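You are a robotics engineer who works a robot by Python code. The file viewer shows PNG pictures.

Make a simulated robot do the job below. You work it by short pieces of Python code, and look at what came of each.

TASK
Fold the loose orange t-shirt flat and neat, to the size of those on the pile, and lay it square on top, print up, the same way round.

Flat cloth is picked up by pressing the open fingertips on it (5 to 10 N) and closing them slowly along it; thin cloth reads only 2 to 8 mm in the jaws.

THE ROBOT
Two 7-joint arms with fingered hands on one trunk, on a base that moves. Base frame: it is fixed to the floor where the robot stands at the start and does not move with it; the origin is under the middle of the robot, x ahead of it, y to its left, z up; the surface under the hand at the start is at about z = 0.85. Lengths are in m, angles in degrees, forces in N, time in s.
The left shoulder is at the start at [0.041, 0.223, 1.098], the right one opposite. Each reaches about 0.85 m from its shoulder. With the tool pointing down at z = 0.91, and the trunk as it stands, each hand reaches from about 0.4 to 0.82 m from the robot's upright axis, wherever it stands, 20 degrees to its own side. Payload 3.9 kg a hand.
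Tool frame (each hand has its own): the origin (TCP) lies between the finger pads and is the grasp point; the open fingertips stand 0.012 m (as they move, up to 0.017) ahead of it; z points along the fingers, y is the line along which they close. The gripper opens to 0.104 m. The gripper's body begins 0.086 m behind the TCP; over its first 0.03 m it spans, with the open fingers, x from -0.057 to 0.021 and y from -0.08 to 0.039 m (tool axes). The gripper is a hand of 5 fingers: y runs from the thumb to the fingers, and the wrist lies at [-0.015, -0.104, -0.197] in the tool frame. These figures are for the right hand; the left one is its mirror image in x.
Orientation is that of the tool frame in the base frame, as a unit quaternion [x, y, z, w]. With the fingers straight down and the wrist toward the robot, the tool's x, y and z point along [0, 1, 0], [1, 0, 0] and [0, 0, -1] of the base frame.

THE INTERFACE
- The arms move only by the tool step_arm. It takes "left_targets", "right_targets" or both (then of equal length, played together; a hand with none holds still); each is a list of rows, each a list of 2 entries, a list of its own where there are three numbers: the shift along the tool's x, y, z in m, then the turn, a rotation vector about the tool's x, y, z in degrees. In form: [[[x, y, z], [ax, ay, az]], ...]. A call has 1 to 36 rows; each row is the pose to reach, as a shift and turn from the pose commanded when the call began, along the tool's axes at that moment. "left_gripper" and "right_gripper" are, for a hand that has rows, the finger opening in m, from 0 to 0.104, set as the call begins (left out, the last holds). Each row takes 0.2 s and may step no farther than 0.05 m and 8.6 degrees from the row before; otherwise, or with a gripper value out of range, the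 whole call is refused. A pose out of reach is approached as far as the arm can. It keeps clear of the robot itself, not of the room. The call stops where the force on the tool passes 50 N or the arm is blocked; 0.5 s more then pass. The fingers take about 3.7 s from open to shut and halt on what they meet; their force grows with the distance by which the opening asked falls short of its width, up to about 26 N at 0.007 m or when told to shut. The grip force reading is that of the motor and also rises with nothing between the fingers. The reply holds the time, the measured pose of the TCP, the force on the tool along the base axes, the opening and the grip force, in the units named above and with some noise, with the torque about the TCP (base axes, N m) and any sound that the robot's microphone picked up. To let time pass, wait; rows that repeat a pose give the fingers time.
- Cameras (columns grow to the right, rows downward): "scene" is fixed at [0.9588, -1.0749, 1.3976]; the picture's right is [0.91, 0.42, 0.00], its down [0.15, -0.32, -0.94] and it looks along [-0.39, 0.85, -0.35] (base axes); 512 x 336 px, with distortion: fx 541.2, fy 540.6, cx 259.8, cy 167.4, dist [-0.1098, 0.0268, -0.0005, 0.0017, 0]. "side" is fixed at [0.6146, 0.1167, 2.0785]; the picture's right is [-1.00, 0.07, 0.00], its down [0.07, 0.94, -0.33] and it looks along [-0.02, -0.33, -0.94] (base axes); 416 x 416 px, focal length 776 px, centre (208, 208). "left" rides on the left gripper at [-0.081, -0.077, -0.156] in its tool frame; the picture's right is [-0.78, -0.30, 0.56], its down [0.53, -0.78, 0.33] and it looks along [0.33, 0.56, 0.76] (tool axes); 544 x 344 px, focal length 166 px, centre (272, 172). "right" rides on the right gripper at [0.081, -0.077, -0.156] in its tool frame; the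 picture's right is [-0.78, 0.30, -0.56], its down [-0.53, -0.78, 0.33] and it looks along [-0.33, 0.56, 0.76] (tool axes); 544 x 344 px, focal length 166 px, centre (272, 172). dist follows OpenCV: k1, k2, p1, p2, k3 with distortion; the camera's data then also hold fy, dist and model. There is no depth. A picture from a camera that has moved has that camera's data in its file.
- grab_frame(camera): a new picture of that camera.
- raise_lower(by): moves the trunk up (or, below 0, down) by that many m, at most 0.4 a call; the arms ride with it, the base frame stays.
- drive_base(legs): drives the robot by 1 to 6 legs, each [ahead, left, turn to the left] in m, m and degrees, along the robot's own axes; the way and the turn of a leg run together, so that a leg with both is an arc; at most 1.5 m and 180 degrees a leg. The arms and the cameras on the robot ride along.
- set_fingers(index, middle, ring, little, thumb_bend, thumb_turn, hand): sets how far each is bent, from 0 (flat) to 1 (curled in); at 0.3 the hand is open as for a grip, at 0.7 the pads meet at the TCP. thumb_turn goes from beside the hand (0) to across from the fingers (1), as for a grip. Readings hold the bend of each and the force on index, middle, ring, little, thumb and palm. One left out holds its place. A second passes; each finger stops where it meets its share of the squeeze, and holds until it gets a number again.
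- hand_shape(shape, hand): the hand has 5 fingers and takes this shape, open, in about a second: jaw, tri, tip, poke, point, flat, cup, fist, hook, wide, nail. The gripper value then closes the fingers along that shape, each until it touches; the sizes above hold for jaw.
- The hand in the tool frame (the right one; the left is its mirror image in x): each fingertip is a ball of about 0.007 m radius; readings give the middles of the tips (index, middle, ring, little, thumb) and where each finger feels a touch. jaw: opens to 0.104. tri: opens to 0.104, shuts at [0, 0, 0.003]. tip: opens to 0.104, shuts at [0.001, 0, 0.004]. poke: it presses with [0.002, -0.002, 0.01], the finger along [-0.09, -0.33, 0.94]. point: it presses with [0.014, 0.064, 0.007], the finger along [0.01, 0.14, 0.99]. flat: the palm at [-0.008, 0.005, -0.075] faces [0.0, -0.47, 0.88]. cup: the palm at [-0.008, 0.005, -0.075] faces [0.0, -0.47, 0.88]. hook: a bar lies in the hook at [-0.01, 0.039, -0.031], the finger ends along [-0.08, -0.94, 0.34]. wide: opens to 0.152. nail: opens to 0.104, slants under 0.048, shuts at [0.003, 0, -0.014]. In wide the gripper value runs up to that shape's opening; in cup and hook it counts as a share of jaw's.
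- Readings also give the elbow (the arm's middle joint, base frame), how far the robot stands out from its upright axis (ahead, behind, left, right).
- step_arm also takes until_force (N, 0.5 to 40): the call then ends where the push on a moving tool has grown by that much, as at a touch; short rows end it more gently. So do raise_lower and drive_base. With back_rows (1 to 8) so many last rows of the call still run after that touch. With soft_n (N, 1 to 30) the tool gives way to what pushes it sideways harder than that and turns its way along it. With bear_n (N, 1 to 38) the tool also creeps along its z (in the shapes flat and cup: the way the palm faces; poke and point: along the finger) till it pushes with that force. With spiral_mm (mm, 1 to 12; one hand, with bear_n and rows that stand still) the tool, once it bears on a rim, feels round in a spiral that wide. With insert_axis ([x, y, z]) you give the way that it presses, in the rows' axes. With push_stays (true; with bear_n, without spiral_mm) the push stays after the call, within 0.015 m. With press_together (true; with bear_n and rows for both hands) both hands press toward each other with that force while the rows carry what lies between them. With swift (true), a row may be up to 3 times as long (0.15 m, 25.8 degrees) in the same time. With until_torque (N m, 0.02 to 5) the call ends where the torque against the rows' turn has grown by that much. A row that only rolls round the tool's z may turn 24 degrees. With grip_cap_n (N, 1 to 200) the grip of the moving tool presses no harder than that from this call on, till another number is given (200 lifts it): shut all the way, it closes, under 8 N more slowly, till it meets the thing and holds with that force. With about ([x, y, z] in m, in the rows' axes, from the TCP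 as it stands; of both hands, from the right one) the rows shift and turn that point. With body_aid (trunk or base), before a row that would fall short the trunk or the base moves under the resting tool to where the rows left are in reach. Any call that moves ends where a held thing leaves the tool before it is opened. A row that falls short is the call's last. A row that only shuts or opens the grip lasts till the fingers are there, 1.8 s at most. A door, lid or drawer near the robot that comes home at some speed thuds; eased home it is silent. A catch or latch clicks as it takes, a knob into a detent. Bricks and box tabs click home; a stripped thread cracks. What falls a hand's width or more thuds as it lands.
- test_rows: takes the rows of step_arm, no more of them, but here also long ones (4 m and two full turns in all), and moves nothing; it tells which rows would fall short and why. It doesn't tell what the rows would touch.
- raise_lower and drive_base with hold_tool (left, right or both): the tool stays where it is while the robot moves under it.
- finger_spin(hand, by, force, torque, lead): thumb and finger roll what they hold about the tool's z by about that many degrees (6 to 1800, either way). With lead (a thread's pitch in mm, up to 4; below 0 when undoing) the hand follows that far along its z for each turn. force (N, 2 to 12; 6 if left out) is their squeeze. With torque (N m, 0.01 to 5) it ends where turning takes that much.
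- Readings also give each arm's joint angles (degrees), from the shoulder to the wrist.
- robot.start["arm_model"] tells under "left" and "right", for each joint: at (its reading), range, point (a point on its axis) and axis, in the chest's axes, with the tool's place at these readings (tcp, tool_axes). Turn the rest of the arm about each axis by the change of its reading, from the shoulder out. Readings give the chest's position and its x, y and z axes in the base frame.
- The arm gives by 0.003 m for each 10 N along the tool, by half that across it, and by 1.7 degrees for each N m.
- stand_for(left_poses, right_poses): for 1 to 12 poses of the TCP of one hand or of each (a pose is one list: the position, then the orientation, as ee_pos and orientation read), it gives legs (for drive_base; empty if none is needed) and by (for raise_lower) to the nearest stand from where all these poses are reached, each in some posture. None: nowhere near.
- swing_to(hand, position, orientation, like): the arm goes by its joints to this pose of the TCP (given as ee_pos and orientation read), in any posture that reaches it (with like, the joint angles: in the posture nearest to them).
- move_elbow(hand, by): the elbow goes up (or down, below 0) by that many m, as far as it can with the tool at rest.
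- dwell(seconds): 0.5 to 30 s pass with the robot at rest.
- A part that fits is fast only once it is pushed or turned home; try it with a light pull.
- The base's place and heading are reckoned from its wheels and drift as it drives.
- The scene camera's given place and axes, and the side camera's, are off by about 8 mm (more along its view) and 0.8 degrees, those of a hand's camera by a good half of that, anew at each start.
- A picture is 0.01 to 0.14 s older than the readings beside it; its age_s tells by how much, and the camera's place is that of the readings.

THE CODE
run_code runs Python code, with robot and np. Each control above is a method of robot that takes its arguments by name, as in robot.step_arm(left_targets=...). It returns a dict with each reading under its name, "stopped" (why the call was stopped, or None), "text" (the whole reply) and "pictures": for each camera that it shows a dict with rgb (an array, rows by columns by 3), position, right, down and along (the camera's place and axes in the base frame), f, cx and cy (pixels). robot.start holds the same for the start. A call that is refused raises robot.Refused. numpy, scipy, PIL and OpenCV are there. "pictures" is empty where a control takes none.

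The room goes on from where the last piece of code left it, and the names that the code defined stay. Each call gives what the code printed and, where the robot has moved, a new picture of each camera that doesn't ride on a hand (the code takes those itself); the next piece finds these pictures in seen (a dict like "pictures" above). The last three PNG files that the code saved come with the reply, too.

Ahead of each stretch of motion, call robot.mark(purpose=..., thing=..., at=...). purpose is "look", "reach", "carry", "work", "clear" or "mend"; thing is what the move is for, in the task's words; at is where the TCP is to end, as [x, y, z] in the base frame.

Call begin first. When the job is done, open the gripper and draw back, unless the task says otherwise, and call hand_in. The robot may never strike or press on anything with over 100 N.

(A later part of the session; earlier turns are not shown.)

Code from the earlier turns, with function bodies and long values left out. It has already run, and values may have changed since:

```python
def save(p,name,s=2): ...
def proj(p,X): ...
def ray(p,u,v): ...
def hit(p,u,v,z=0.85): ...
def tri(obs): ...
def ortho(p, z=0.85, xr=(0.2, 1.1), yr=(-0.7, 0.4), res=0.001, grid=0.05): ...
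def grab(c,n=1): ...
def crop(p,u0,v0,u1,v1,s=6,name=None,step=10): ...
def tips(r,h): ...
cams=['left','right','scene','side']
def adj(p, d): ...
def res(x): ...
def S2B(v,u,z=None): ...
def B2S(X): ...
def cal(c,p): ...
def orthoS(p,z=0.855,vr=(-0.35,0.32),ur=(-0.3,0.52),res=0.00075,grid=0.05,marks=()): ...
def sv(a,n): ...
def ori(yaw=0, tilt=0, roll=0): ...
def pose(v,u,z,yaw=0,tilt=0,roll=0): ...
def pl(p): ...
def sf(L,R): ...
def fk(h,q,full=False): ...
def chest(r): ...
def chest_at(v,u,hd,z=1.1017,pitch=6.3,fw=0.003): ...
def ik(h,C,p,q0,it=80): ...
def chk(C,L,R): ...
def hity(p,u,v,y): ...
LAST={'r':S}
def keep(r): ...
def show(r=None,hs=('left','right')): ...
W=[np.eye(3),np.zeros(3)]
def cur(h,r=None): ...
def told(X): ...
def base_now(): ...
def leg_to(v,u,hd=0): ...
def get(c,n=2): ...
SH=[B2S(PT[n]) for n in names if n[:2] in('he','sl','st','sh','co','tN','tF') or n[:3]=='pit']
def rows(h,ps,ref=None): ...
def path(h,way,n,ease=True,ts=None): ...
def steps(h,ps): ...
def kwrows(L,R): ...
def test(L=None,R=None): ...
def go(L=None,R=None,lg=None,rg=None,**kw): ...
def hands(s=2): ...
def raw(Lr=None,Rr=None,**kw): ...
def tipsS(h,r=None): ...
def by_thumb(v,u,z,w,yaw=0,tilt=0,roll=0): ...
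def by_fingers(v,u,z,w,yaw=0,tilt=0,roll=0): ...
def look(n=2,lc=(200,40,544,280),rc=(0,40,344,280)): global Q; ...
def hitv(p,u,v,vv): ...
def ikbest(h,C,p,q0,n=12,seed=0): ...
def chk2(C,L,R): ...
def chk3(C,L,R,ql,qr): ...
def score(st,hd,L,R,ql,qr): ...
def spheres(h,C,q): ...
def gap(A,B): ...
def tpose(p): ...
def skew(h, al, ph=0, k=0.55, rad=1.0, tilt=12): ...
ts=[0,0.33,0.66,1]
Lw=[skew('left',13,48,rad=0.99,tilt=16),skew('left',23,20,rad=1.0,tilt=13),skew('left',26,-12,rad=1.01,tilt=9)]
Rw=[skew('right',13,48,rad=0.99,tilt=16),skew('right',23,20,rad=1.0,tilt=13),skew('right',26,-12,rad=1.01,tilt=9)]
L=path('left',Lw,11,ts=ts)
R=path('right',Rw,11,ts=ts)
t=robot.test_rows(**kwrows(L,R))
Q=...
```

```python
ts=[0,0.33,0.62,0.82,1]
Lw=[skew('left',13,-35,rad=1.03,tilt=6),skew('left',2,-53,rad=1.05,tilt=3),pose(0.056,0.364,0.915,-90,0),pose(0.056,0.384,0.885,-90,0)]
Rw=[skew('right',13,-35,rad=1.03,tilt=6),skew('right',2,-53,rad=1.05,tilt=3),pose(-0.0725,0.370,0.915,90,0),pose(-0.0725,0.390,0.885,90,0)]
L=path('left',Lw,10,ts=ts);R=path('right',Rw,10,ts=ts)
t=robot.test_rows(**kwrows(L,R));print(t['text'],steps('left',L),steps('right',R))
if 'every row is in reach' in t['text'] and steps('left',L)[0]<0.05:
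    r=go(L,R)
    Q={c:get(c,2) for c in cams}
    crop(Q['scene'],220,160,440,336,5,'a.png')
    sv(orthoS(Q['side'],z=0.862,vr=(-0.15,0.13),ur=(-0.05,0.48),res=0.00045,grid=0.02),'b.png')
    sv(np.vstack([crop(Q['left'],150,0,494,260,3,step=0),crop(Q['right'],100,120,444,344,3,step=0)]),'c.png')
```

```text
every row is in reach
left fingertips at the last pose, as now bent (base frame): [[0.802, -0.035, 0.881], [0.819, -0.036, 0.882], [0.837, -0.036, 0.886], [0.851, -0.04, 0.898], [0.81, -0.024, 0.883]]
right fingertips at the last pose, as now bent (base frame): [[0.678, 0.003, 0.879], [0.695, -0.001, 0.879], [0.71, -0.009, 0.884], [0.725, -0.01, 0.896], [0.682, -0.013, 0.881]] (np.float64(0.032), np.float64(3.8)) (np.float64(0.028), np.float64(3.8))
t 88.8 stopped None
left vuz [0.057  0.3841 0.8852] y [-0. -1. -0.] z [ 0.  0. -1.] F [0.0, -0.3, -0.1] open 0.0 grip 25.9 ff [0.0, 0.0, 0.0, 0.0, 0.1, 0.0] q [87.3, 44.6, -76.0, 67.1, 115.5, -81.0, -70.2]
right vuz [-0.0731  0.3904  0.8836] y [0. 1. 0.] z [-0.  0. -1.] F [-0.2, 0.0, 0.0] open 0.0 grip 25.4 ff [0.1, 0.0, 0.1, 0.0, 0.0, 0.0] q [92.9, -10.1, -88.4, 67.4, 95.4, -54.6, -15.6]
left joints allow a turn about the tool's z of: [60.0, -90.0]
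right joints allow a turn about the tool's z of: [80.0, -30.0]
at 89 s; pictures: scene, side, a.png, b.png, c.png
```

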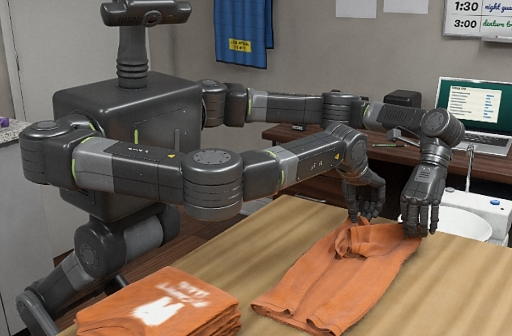

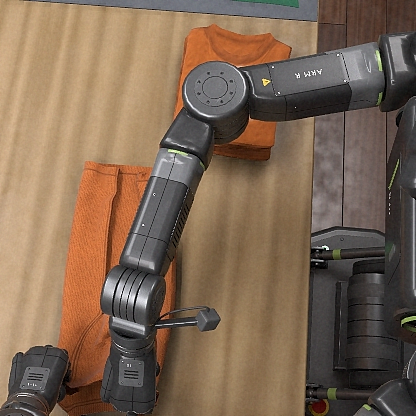

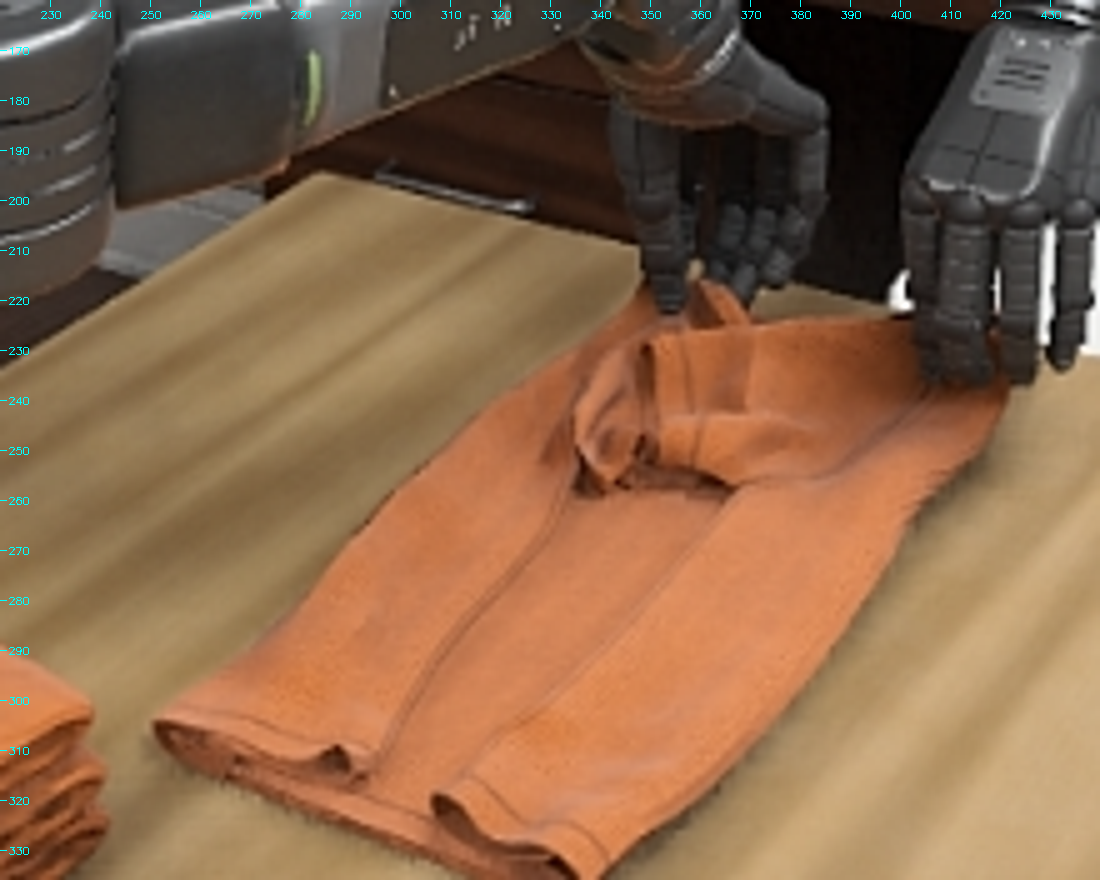

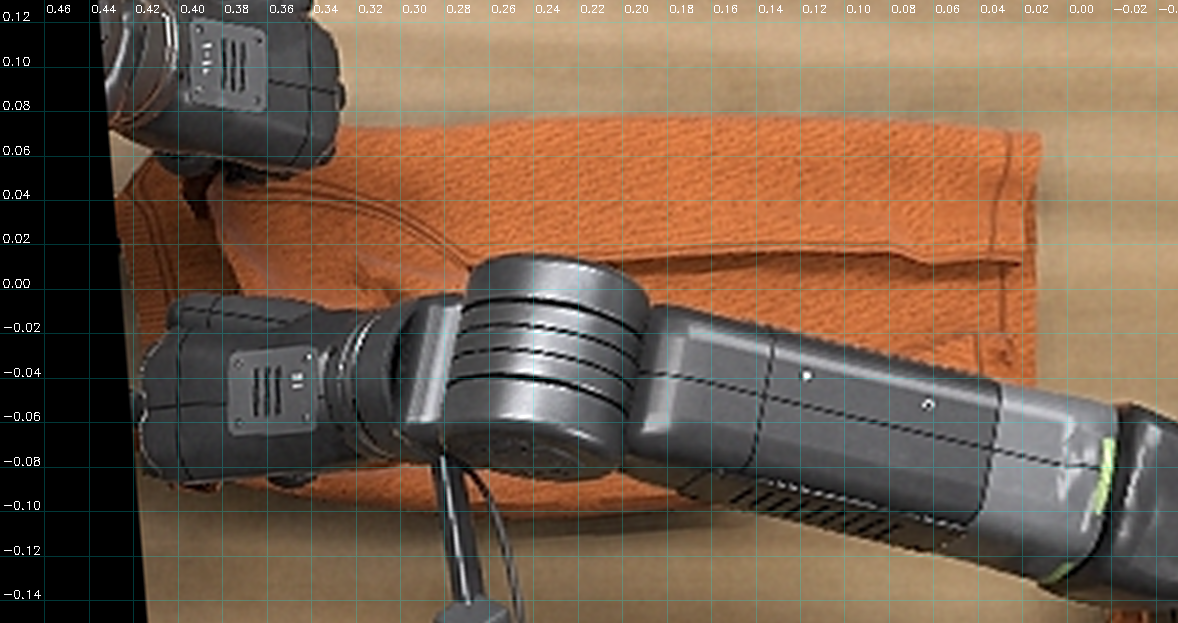

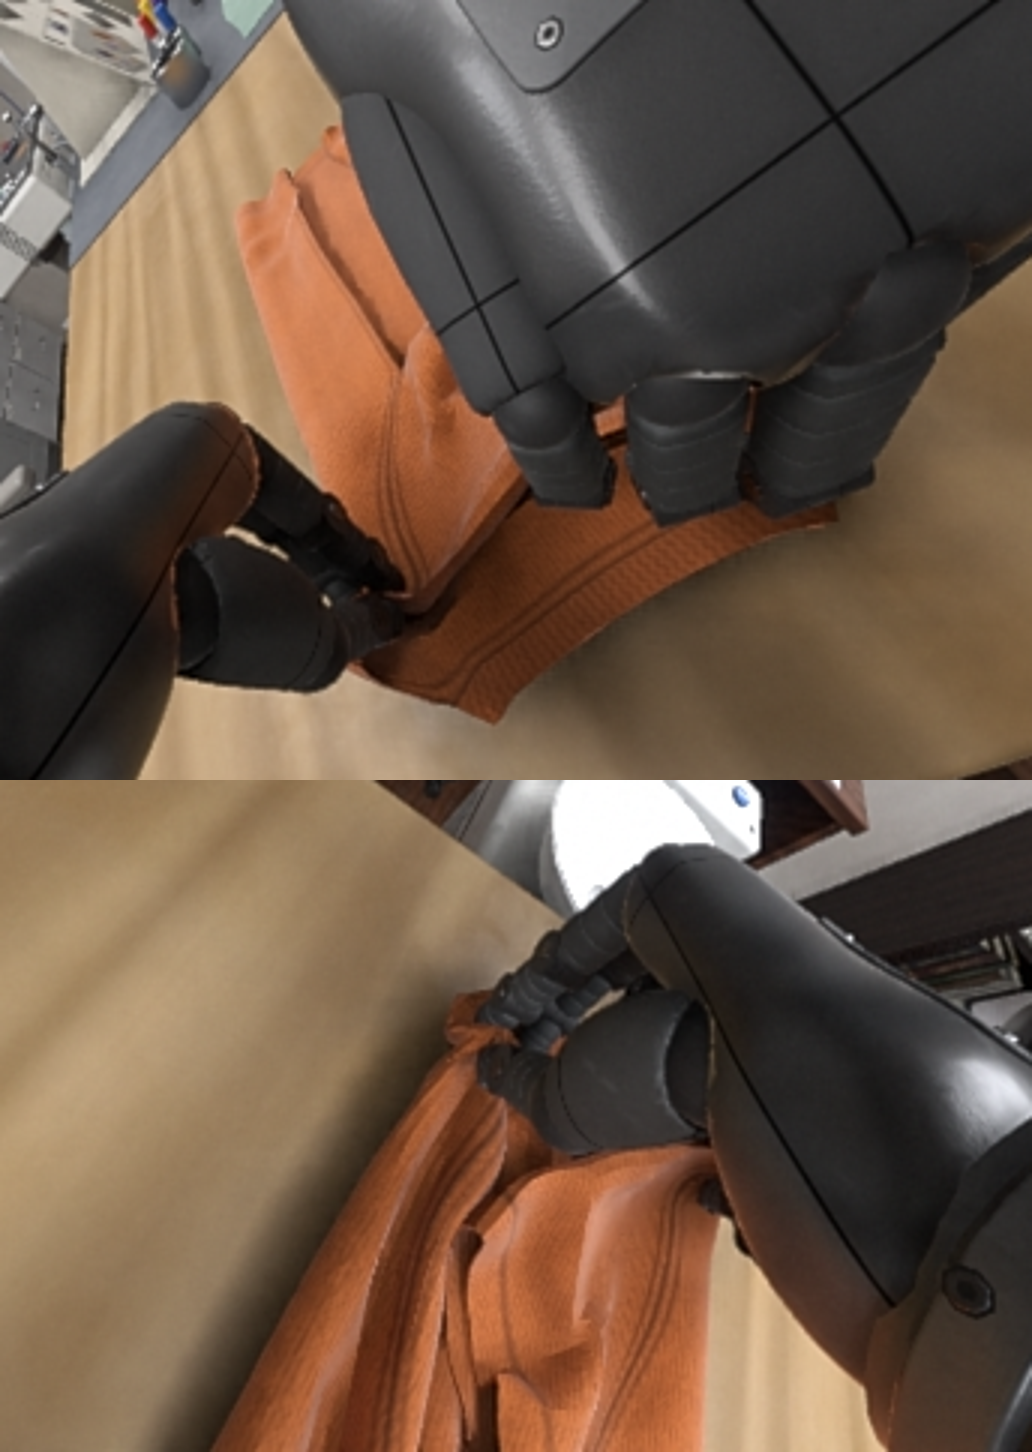

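```python
Q={c:get(c,5) for c in cams}
crop(Q['scene'],310,205,425,280,10,'a.png')
crop(Q['right'],190,190,350,344,7,'b.png')
sv(orthoS(Q['right'],z=0.875,vr=(-0.13,0.13),ur=(0.2,0.42),res=0.0003,grid=0.02),'c.png')
```

```text
at 89 s; pictures: a.png, b.png, c.png
```

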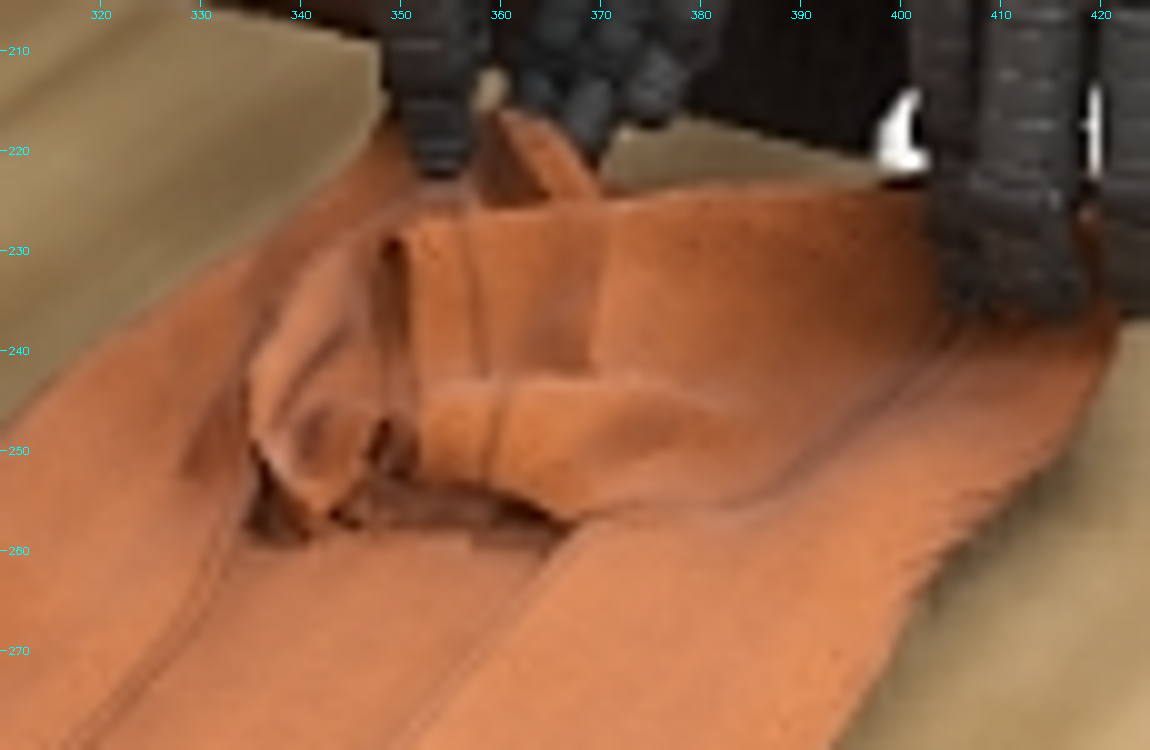

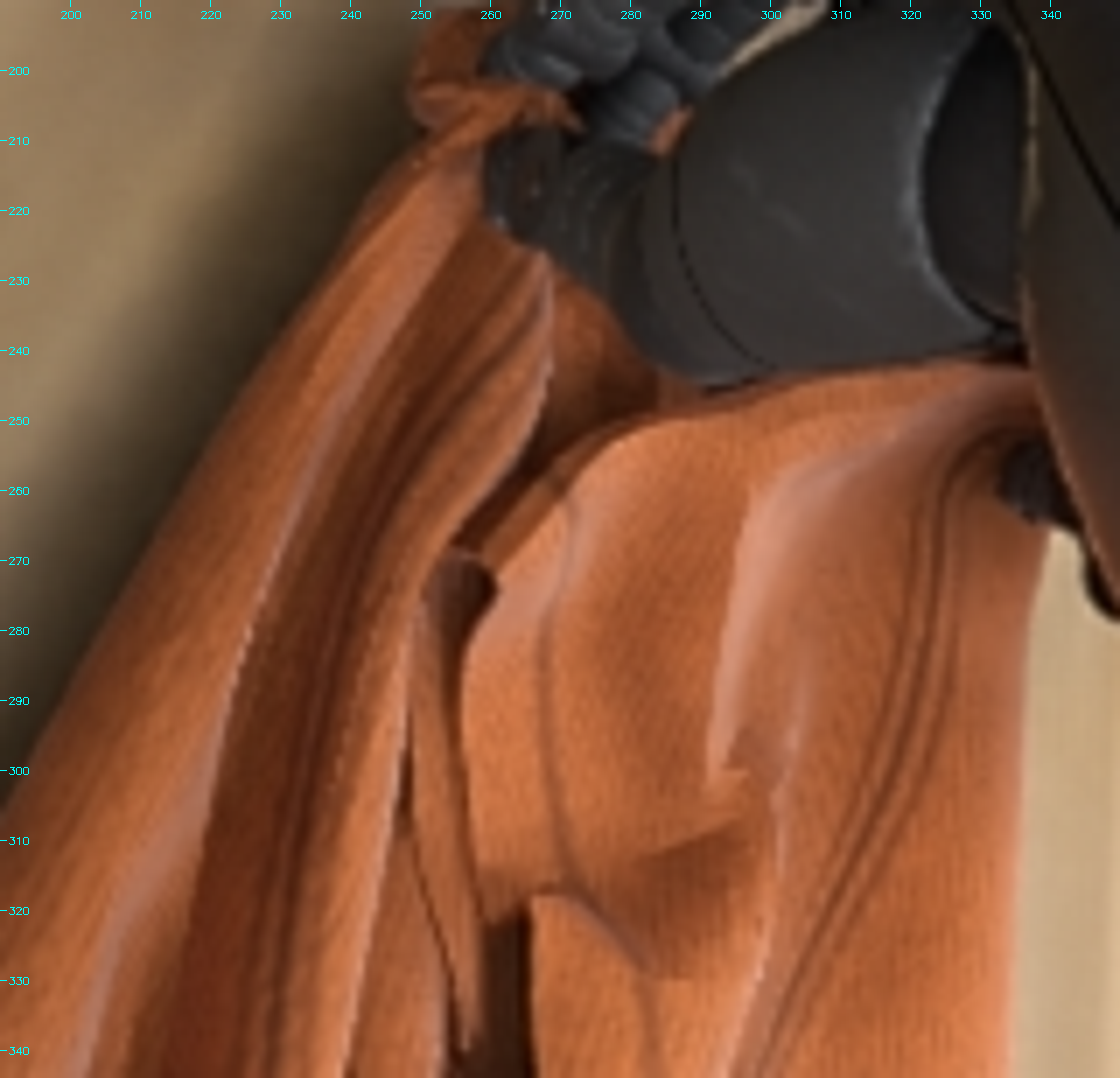

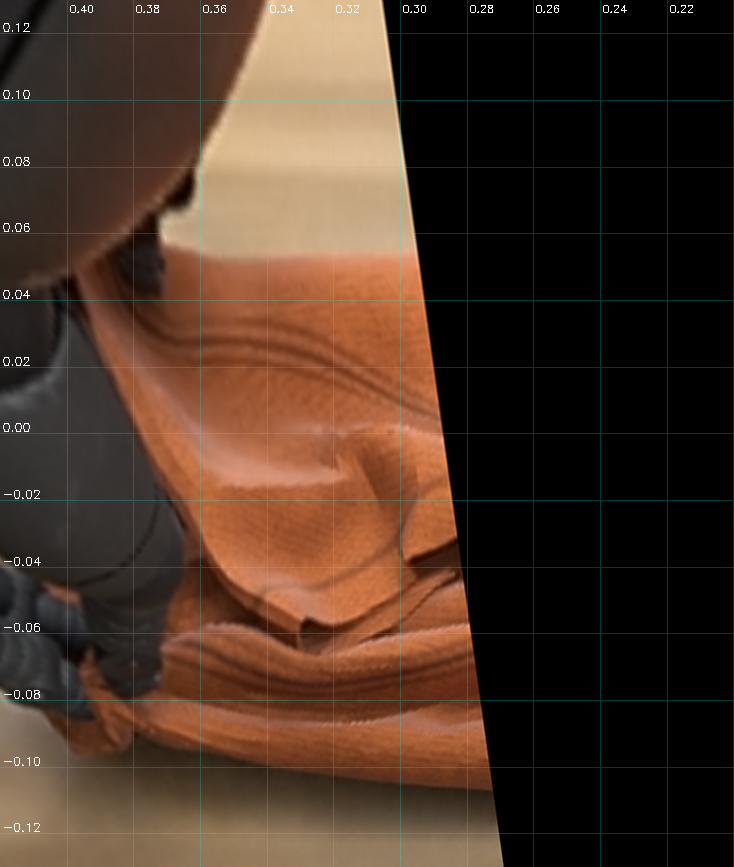

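```python
robot.mark(purpose='mend',thing='set the shoulders of the orange t-shirt down flat',at=told(S2B(0.057,0.404,0.866)))
zs=(0.879,0.875,0.874,0.874,0.874)
r=go([pose(0.057,0.384,z,-90) for z in zs],[pose(-0.073,0.390,z,90) for z in zs],bear_n=4)
Lr=[[[0,-min(0.021,0.0036*(i+1)),0],[0,0,0]] for i in range(7)]
Rr=[[[0,min(0.018,0.003*(i+1)),0],[0,0,0]] for i in range(7)]
r=raw(Lr,Rr,left_gripper=0.034,right_gripper=0.034,bear_n=4)
print(np.round(tipsS('left'),3));print(np.round(tipsS('right'),3))
Q={c:get(c,2) for c in cams}
crop(Q['scene'],310,195,435,280,9,'a.png')
sv(np.vstack([crop(Q['left'],150,60,494,300,3,step=0),crop(Q['right'],100,120,444,344,3,step=0)]),'c.png')
```

```text
t 90.3 stopped None
left vuz [0.0568 0.3839 0.8673] y [-0. -1. -0.] z [ 0.  0. -1.] F [0.4, 0.2, 1.5] open 0.0 grip 26.1 ff [0.0, 0.0, 0.0, 0.0, 0.0, 0.1] q [85.3, 44.4, -75.9, 66.8, 114.9, -79.6, -71.3]
right vuz [-0.0729  0.3898  0.8675] y [ 0.    1.   -0.01] z [ 0.   -0.01 -1.  ] F [0.2, 0.0, 1.5] open 0.0 grip 25.8 ff [0.0, 0.1, 0.0, 0.1, 0.0, 0.1] q [91.4, -10.3, -89.3, 67.1, 94.2, -53.8, -15.9]
left joints allow a turn about the tool's z of: [90.0, -90.0]
right joints allow a turn about the tool's z of: [80.0, -30.0]
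t 92.4 stopped None
left vuz [0.0568 0.4046 0.8645] y [-0. -1.  0.] z [ 0. -0. -1.] F [0.0, -0.4, 3.2] open 0.0256 grip 1.6 ff [0.0, 0.1, 0.0, 0.0, 0.1, 0.0] q [84.7, 45.5, -75.1, 64.6, 115.2, -81.2, -74.2]
right vuz [-0.0728  0.4074  0.8639] y [ 0.    1.   -0.01] z [ 0.   -0.01 -1.  ] F [-0.4, -0.6, 2.9] open 0.036 grip 0.0 ff [0.1, 0.1, 0.1, 0.0, 0.1, 0.0] q [90.7, -13.9, -89.0, 62.2, 94.2, -54.1, -17.4]
[[0.052 0.383 0.861]
 [0.068 0.386 0.861]
 [0.083 0.387 0.864]
 [0.098 0.384 0.877]
 [0.057 0.418 0.863]]
[[-0.079  0.43   0.86 ]
 [-0.061  0.432  0.86 ]
 [-0.045  0.432  0.864]
 [-0.031  0.433  0.876]
 [-0.072  0.381  0.86 ]]
at 93 s; pictures: scene, side, a.png, c.png
```

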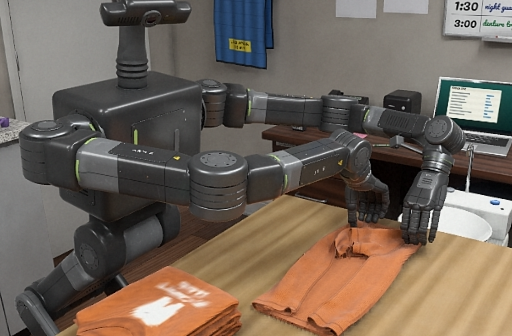

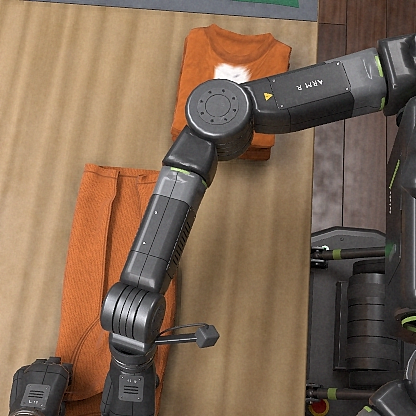

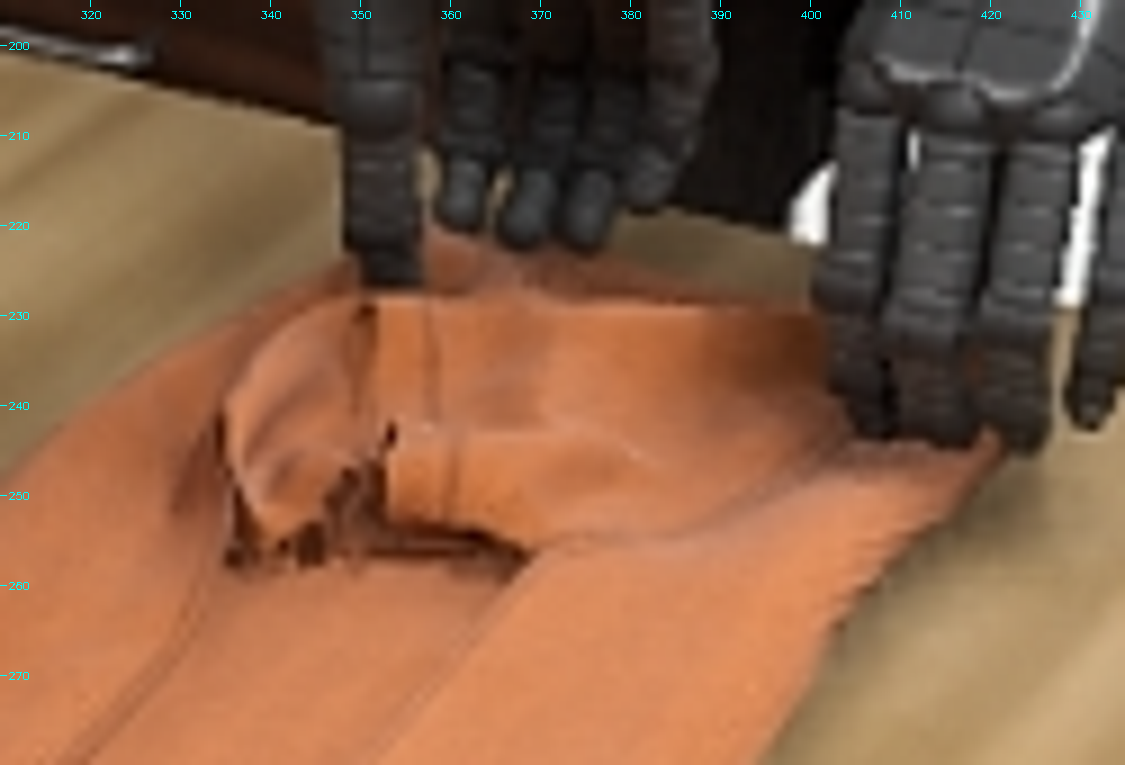

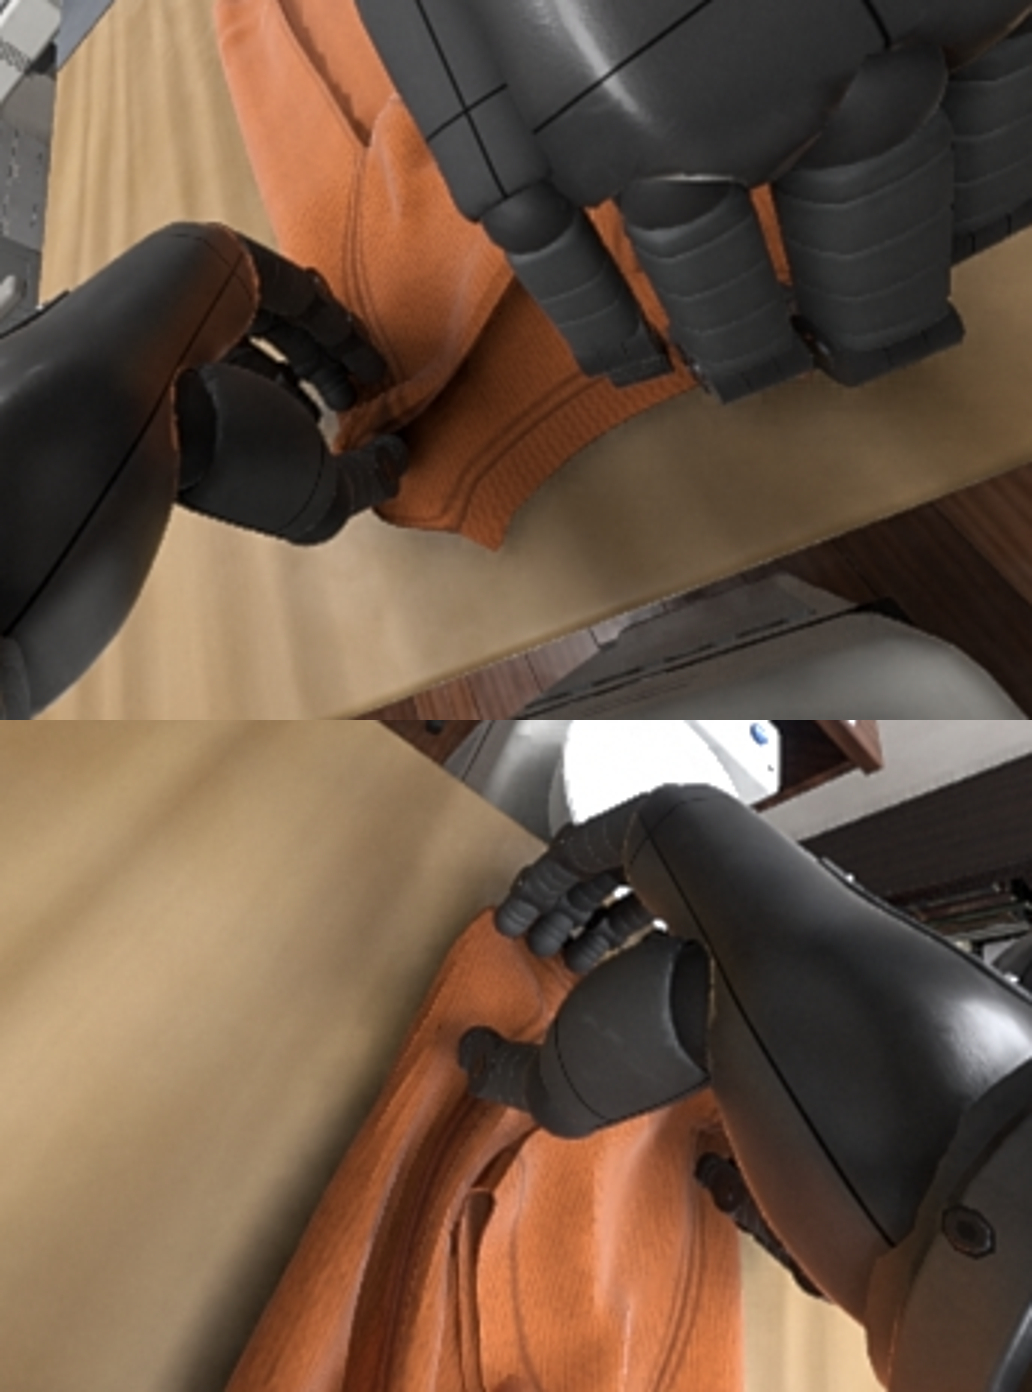

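```python
def mingap(L,R):
    C=chest(LAST['r']);C=(W[0]@C[0]+W[1],W[0]@C[1]);ql=LAST['r']['left_joint angles'];qr=LAST['r']['right_joint angles'];g=[]
    n=max(len(L or []),len(R or []))
    for i in range(n):
        if L: ql=ik('left',C,L[i],ql,20)[0]
        if R: qr=ik('right',C,R[i],qr,20)[0]
        g.append(round(float(gap(spheres('left',C,ql)[0],spheres('right',C,qr)[0])),3))
    return g
L=path('left',[pose(0.057,0.404,0.91,-85),by_thumb(-0.085,0.36,0.93,0.06,-25,10)],12,ts=[0,0.3,1])
R=path('right',[pose(-0.074,0.40,0.92,90),pose(-0.09,0.10,0.97,90)],12,ts=[0,0.25,1])
t=robot.test_rows(**kwrows(L,R));print(t['text'],steps('left',L),steps('right',R),mingap(L,R))
if 'every row is in reach' in t['text'] and steps('left',L)[1]<8.5 and steps('right',R)[0]<0.05 and min(mingap(L,R))>0.015:
    robot.mark(purpose='mend',thing='smooth the pleated near sleeve of the orange t-shirt',at=told(L[-1][0]))
    r=go(L,R,lg=0.06)
    Q={c:get(c,4) for c in cams}
    crop(Q['scene'],310,195,435,280,9,'a.png')
    sv(orthoS(Q['side'],z=0.868,vr=(-0.15,0.13),ur=(0.15,0.48),res=0.0003,grid=0.02),'b.png')
    sv(np.vstack([crop(Q['left'],220,80,450,280,4,step=0),crop(Q['right'],120,60,350,260,4,step=0)]),'c.png')
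```

```text
every row is in reach
left fingertips at the last pose, as now bent (base frame): [[0.711, -0.069, 0.939], [0.718, -0.054, 0.938], [0.725, -0.04, 0.941], [0.733, -0.027, 0.953], [0.684, -0.045, 0.934]]
right fingertips at the last pose, as now bent (base frame): [[0.617, -0.263, 0.964], [0.633, -0.266, 0.964], [0.65, -0.268, 0.968], [0.665, -0.268, 0.98], [0.614, -0.314, 0.965]] (np.float64(0.022), np.float64(9.0)) (np.float64(0.048), np.float64(0.2)) [0.033, 0.03, 0.028, 0.03, 0.028, 0.034, 0.037, 0.048, 0.067, 0.095, 0.124, 0.15]
at 93 s; pictures: scene, side
```

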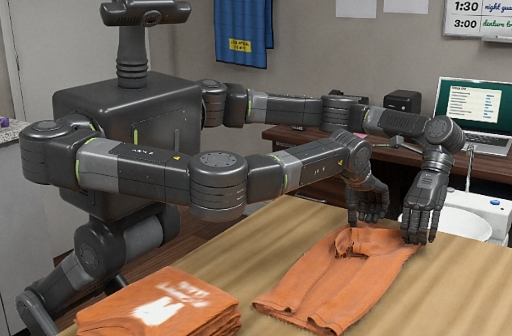

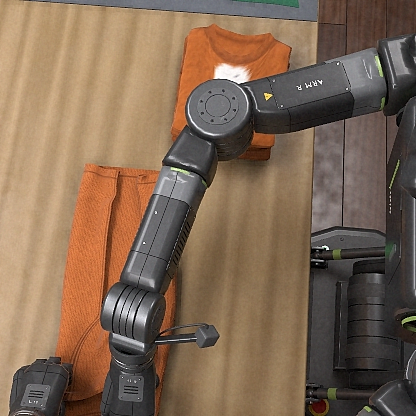

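```python
L=path('left',[pose(0.057,0.404,0.91,-85),by_thumb(-0.085,0.36,0.93,0.06,-25,10)],14,ts=[0,0.3,1])
R=path('right',[pose(-0.074,0.40,0.92,90),pose(-0.09,0.10,0.97,90)],14,ts=[0,0.25,1])
print(steps('left',L),steps('right',R))
robot.mark(purpose='mend',thing='smooth the pleated near sleeve of the orange t-shirt',at=told(L[-1][0]))
r=go(L,R,lg=0.06)
Q={c:get(c,4) for c in cams}
crop(Q['scene'],310,195,435,280,9,'a.png')
sv(orthoS(Q['side'],z=0.868,vr=(-0.15,0.13),ur=(0.15,0.48),res=0.0003,grid=0.02),'b.png')
sv(np.vstack([crop(Q['left'],220,80,450,280,4,step=0),crop(Q['right'],120,60,350,260,4,step=0)]),'c.png')
```

```text
(np.float64(0.019), np.float64(7.7)) (np.float64(0.042), np.float64(0.1))
t 96.1 stopped None
left vuz [-0.0519  0.3451  0.9375] y [ 0.89 -0.41  0.17] z [ 0.16 -0.07 -0.99] F [0.0, 0.1, -0.1] open 0.0584 grip 0.0 ff [0.0, 0.1, 0.0, 0.0, 0.0, 0.1] q [89.5, 71.0, -78.8, 131.3, 61.2, -58.0, 43.1]
right vuz [-0.0899  0.0999  0.9676] y [ 0.  1. -0.] z [-0.01 -0.   -1.  ] F [-0.1, 0.2, -0.2] open 0.0352 grip 0.1 ff [0.0, 0.0, 0.0, 0.0, 0.0, 0.0] q [97.0, 39.1, -78.6, 108.0, 107.9, -66.6, -22.2]
left joints allow a turn about the tool's z of: [210.0, -120.0]
right joints allow a turn about the tool's z of: [210.0, -150.0]
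at 96 s; pictures: scene, side, a.png, b.png, c.png
```

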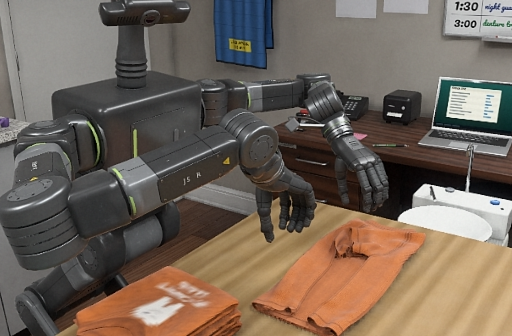

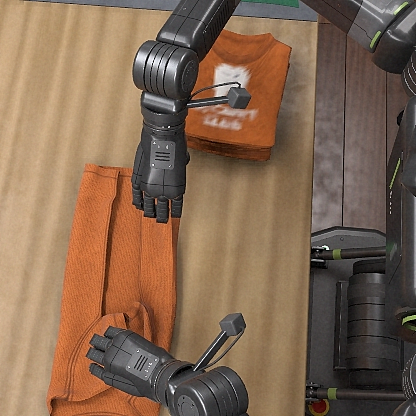

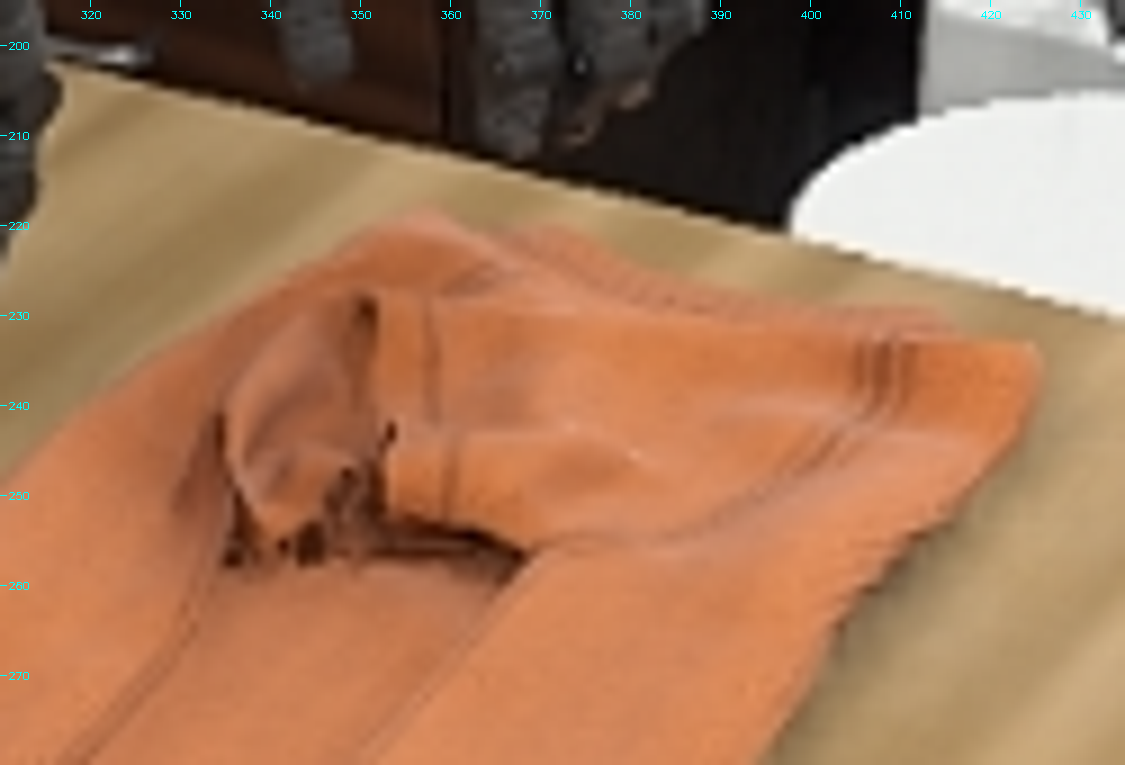

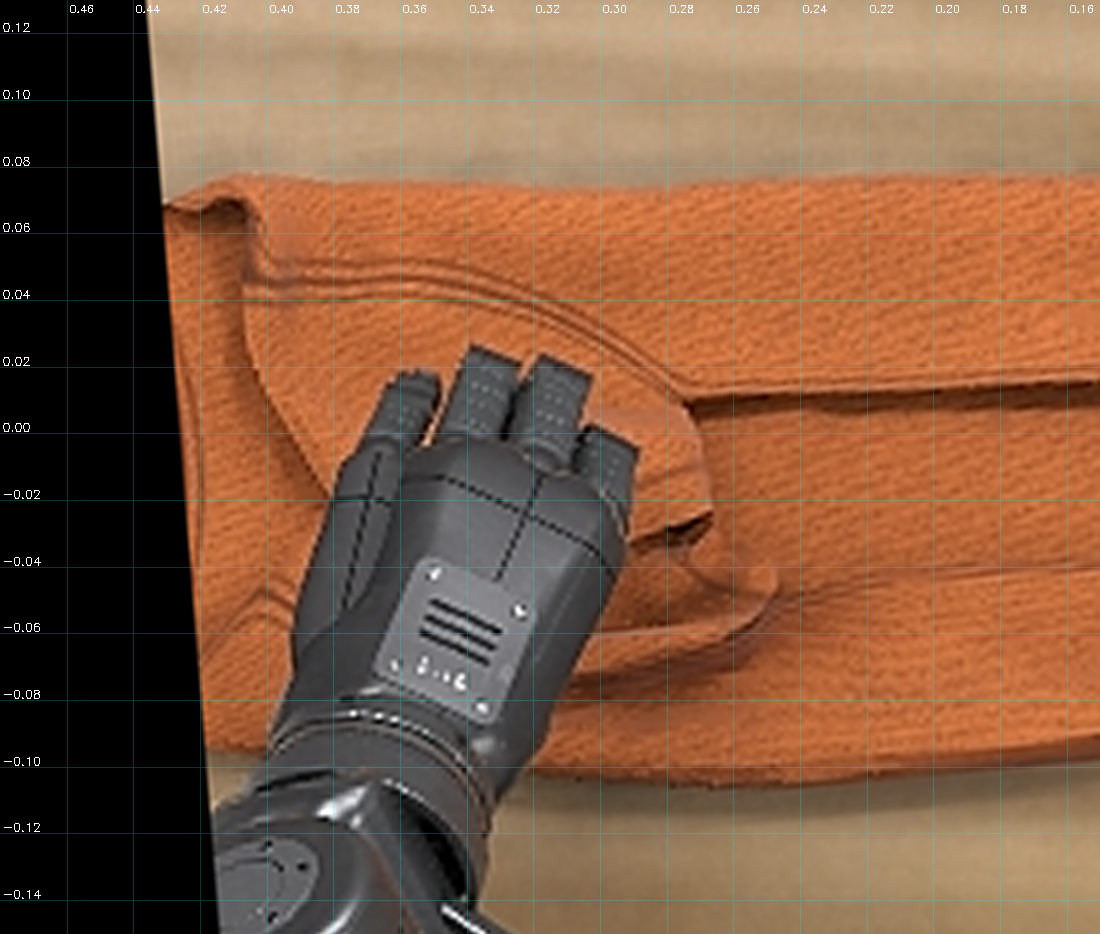

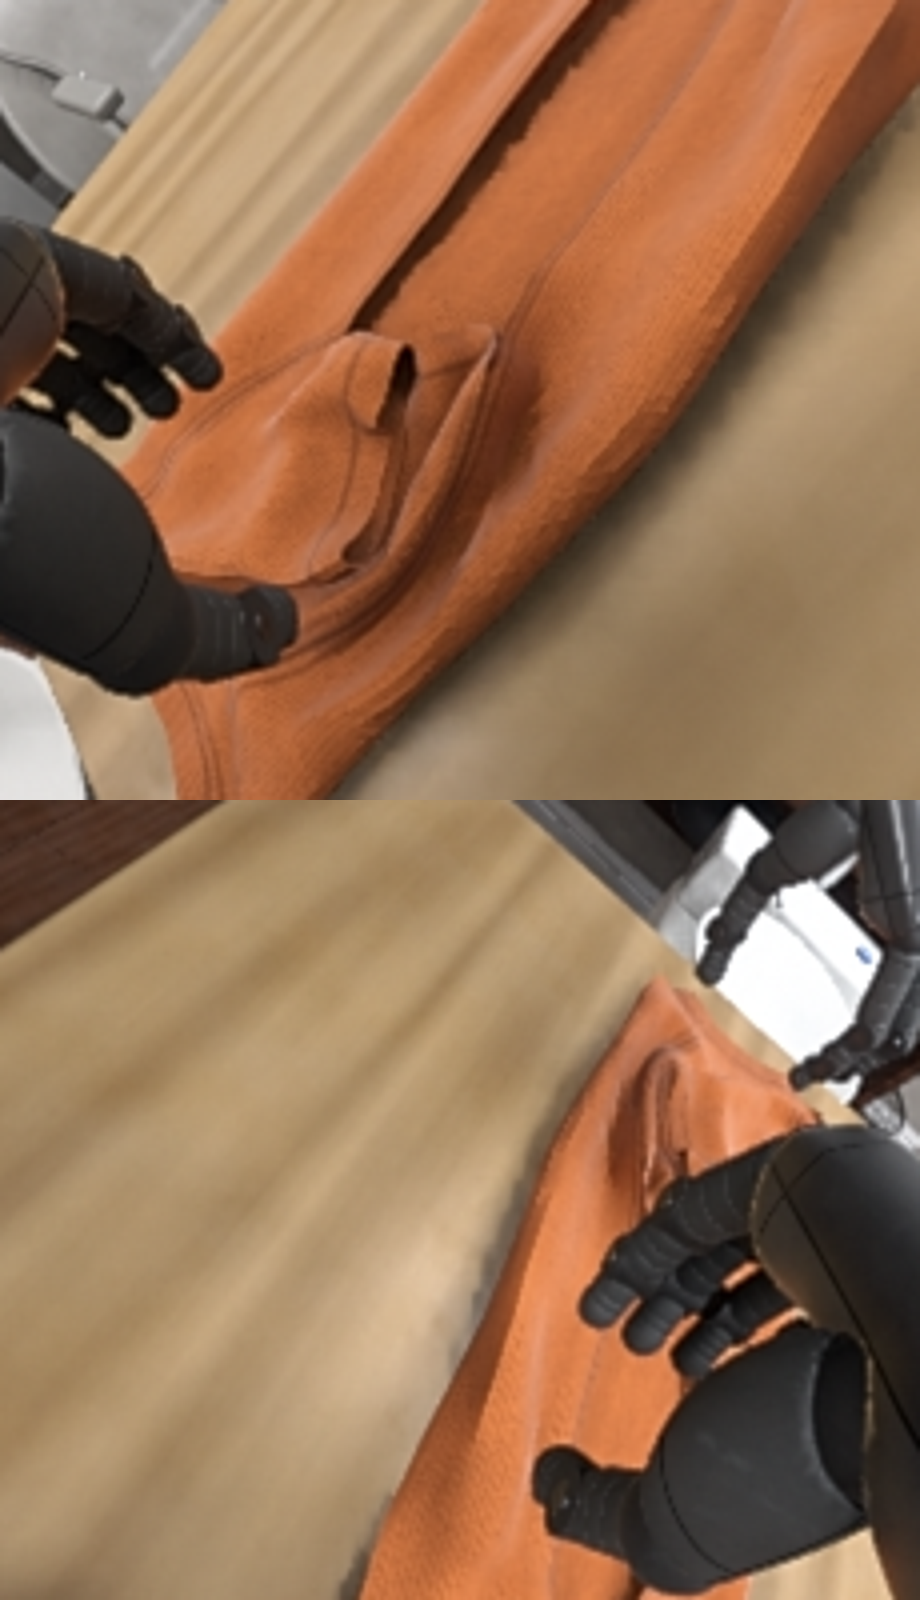

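```python
for n,a,b in[('far tip',(306.25,220),(350.6,228.3)),('far pleat',(314.5,188),(353.7,242.6)),('far low',(321.25,166.25),(353.1,251.1)),('near low',(343.75,162.5),(338.9,255)),('far pit',(309,163),(369,255.5))]:
    X,e=tri([(Q['left'],*a),(Q['scene'],*b)]);print(n,np.round(B2S(X),3),e)
sv(np.hstack([orthoS(Q['left'],z=z,vr=(-0.13,0.1),ur=(0.2,0.44),res=0.0004,grid=0.02) for z in(0.865,0.882)]),'a.png')
```

```text
far tip [-0.063  0.34   0.878] [array([-0.3, -0. ]), array([-0.1,  0.1])]
far pleat [-0.036  0.3    0.869] [array([-0.2, -0. ]), array([-0.1,  0.1])]
far low [-0.022  0.267  0.869] [array([0.1, 0. ]), array([ 0.1, -0. ])]
near low [-0.043  0.246  0.864] [array([-0.5, -0. ]), array([-0.3,  0.1])]
far pit [0.008 0.272 0.864] [array([-1.4, -0.1]), array([-1. ,  0.6])]
at 96 s; pictures: a.png
```

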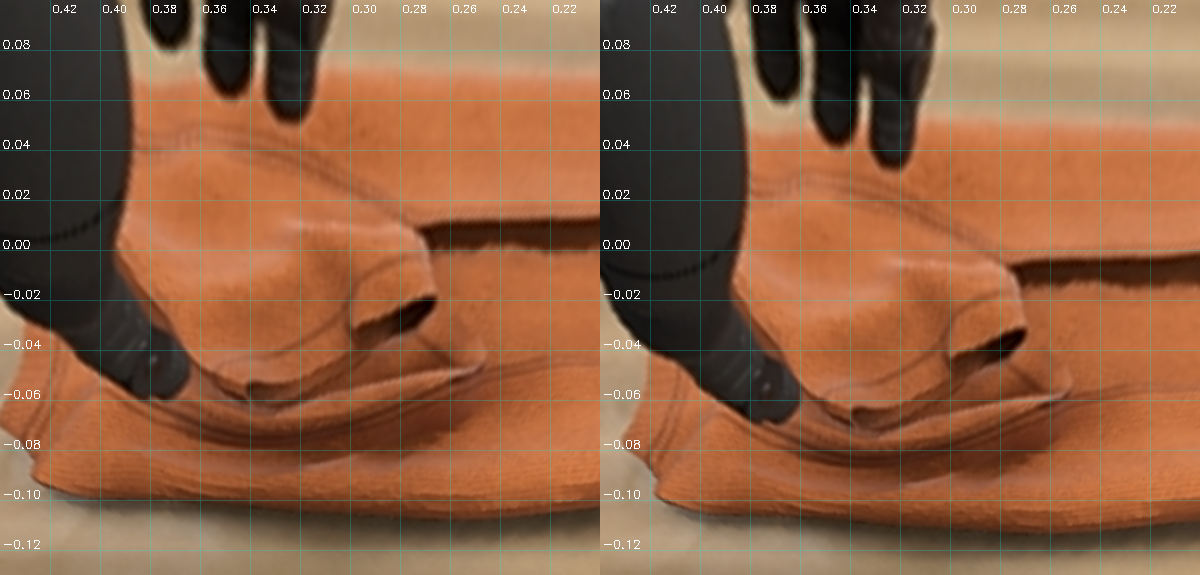

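```python
Y=-20
Lw=[by_thumb(-0.059,0.320,0.89,0.06,Y,15),by_thumb(-0.057,0.320,0.868,0.06,Y,15),by_thumb(-0.03,0.322,0.868,0.06,Y,15),by_thumb(0.005,0.324,0.871,0.06,Y,15),by_thumb(0.04,0.322,0.884,0.06,Y,15),by_thumb(0.095,0.315,0.886,0.06,Y,15)]
L=path('left',Lw,17,ease=False,ts=[0,0.18,0.33,0.48,0.63,0.8,1])
t=robot.test_rows(**kwrows(L,None));print(t['text'],steps('left',L),min(mingap(L,None)))
def look2(lc=(200,80,470,330)):
    global Q
    Q={c:get(c,3) for c in cams}
    crop(Q['scene'],310,195,470,300,7,'a.png')
    sv(orthoS(Q['side'],z=0.868,vr=(-0.15,0.17),ur=(0.15,0.48),res=0.00035,grid=0.02),'b.png')
    sv(crop(Q['left'],*lc,4,step=0),'c.png')
if 'every row is in reach' in t['text']:
    robot.mark(purpose='mend',thing='turn back the far sleeve of the orange t-shirt',at=told(L[-1][0]))
    r=go(L,None);look2((200,100,470,344))
```

```text
every row is in reach
left fingertips at the last pose, as now bent (base frame): [[0.895, -0.147, 0.905], [0.903, -0.132, 0.905], [0.912, -0.117, 0.909], [0.918, -0.105, 0.921], [0.835, -0.106, 0.886]] (np.float64(0.025), np.float64(2.3)) 0.081
t 100.6 stopped None
left vuz [0.1277 0.3021 0.8993] y [ 0.91 -0.33  0.26] z [ 0.24 -0.09 -0.97] F [-0.1, 0.0, -0.2] open 0.0584 grip 0.0 ff [0.1, 0.0, 0.0, 0.0, 0.1, 0.0] q [86.9, 46.1, -83.3, 95.5, 52.0, -46.8, 41.6]
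right vuz [-0.0897  0.0994  0.9679] y [ 0.  1. -0.] z [-0. -0. -1.] F [-0.2, 0.2, 0.0] open 0.0352 grip 0.0 ff [0.0, 0.1, 0.0, 0.0, 0.0, 0.0] q [97.5, 39.2, -79.4, 108.1, 108.1, -66.1, -22.2]
left joints allow a turn about the tool's z of: [120.0, -170.0]
at 101 s; pictures: scene, side, a.png, b.png, c.png
```

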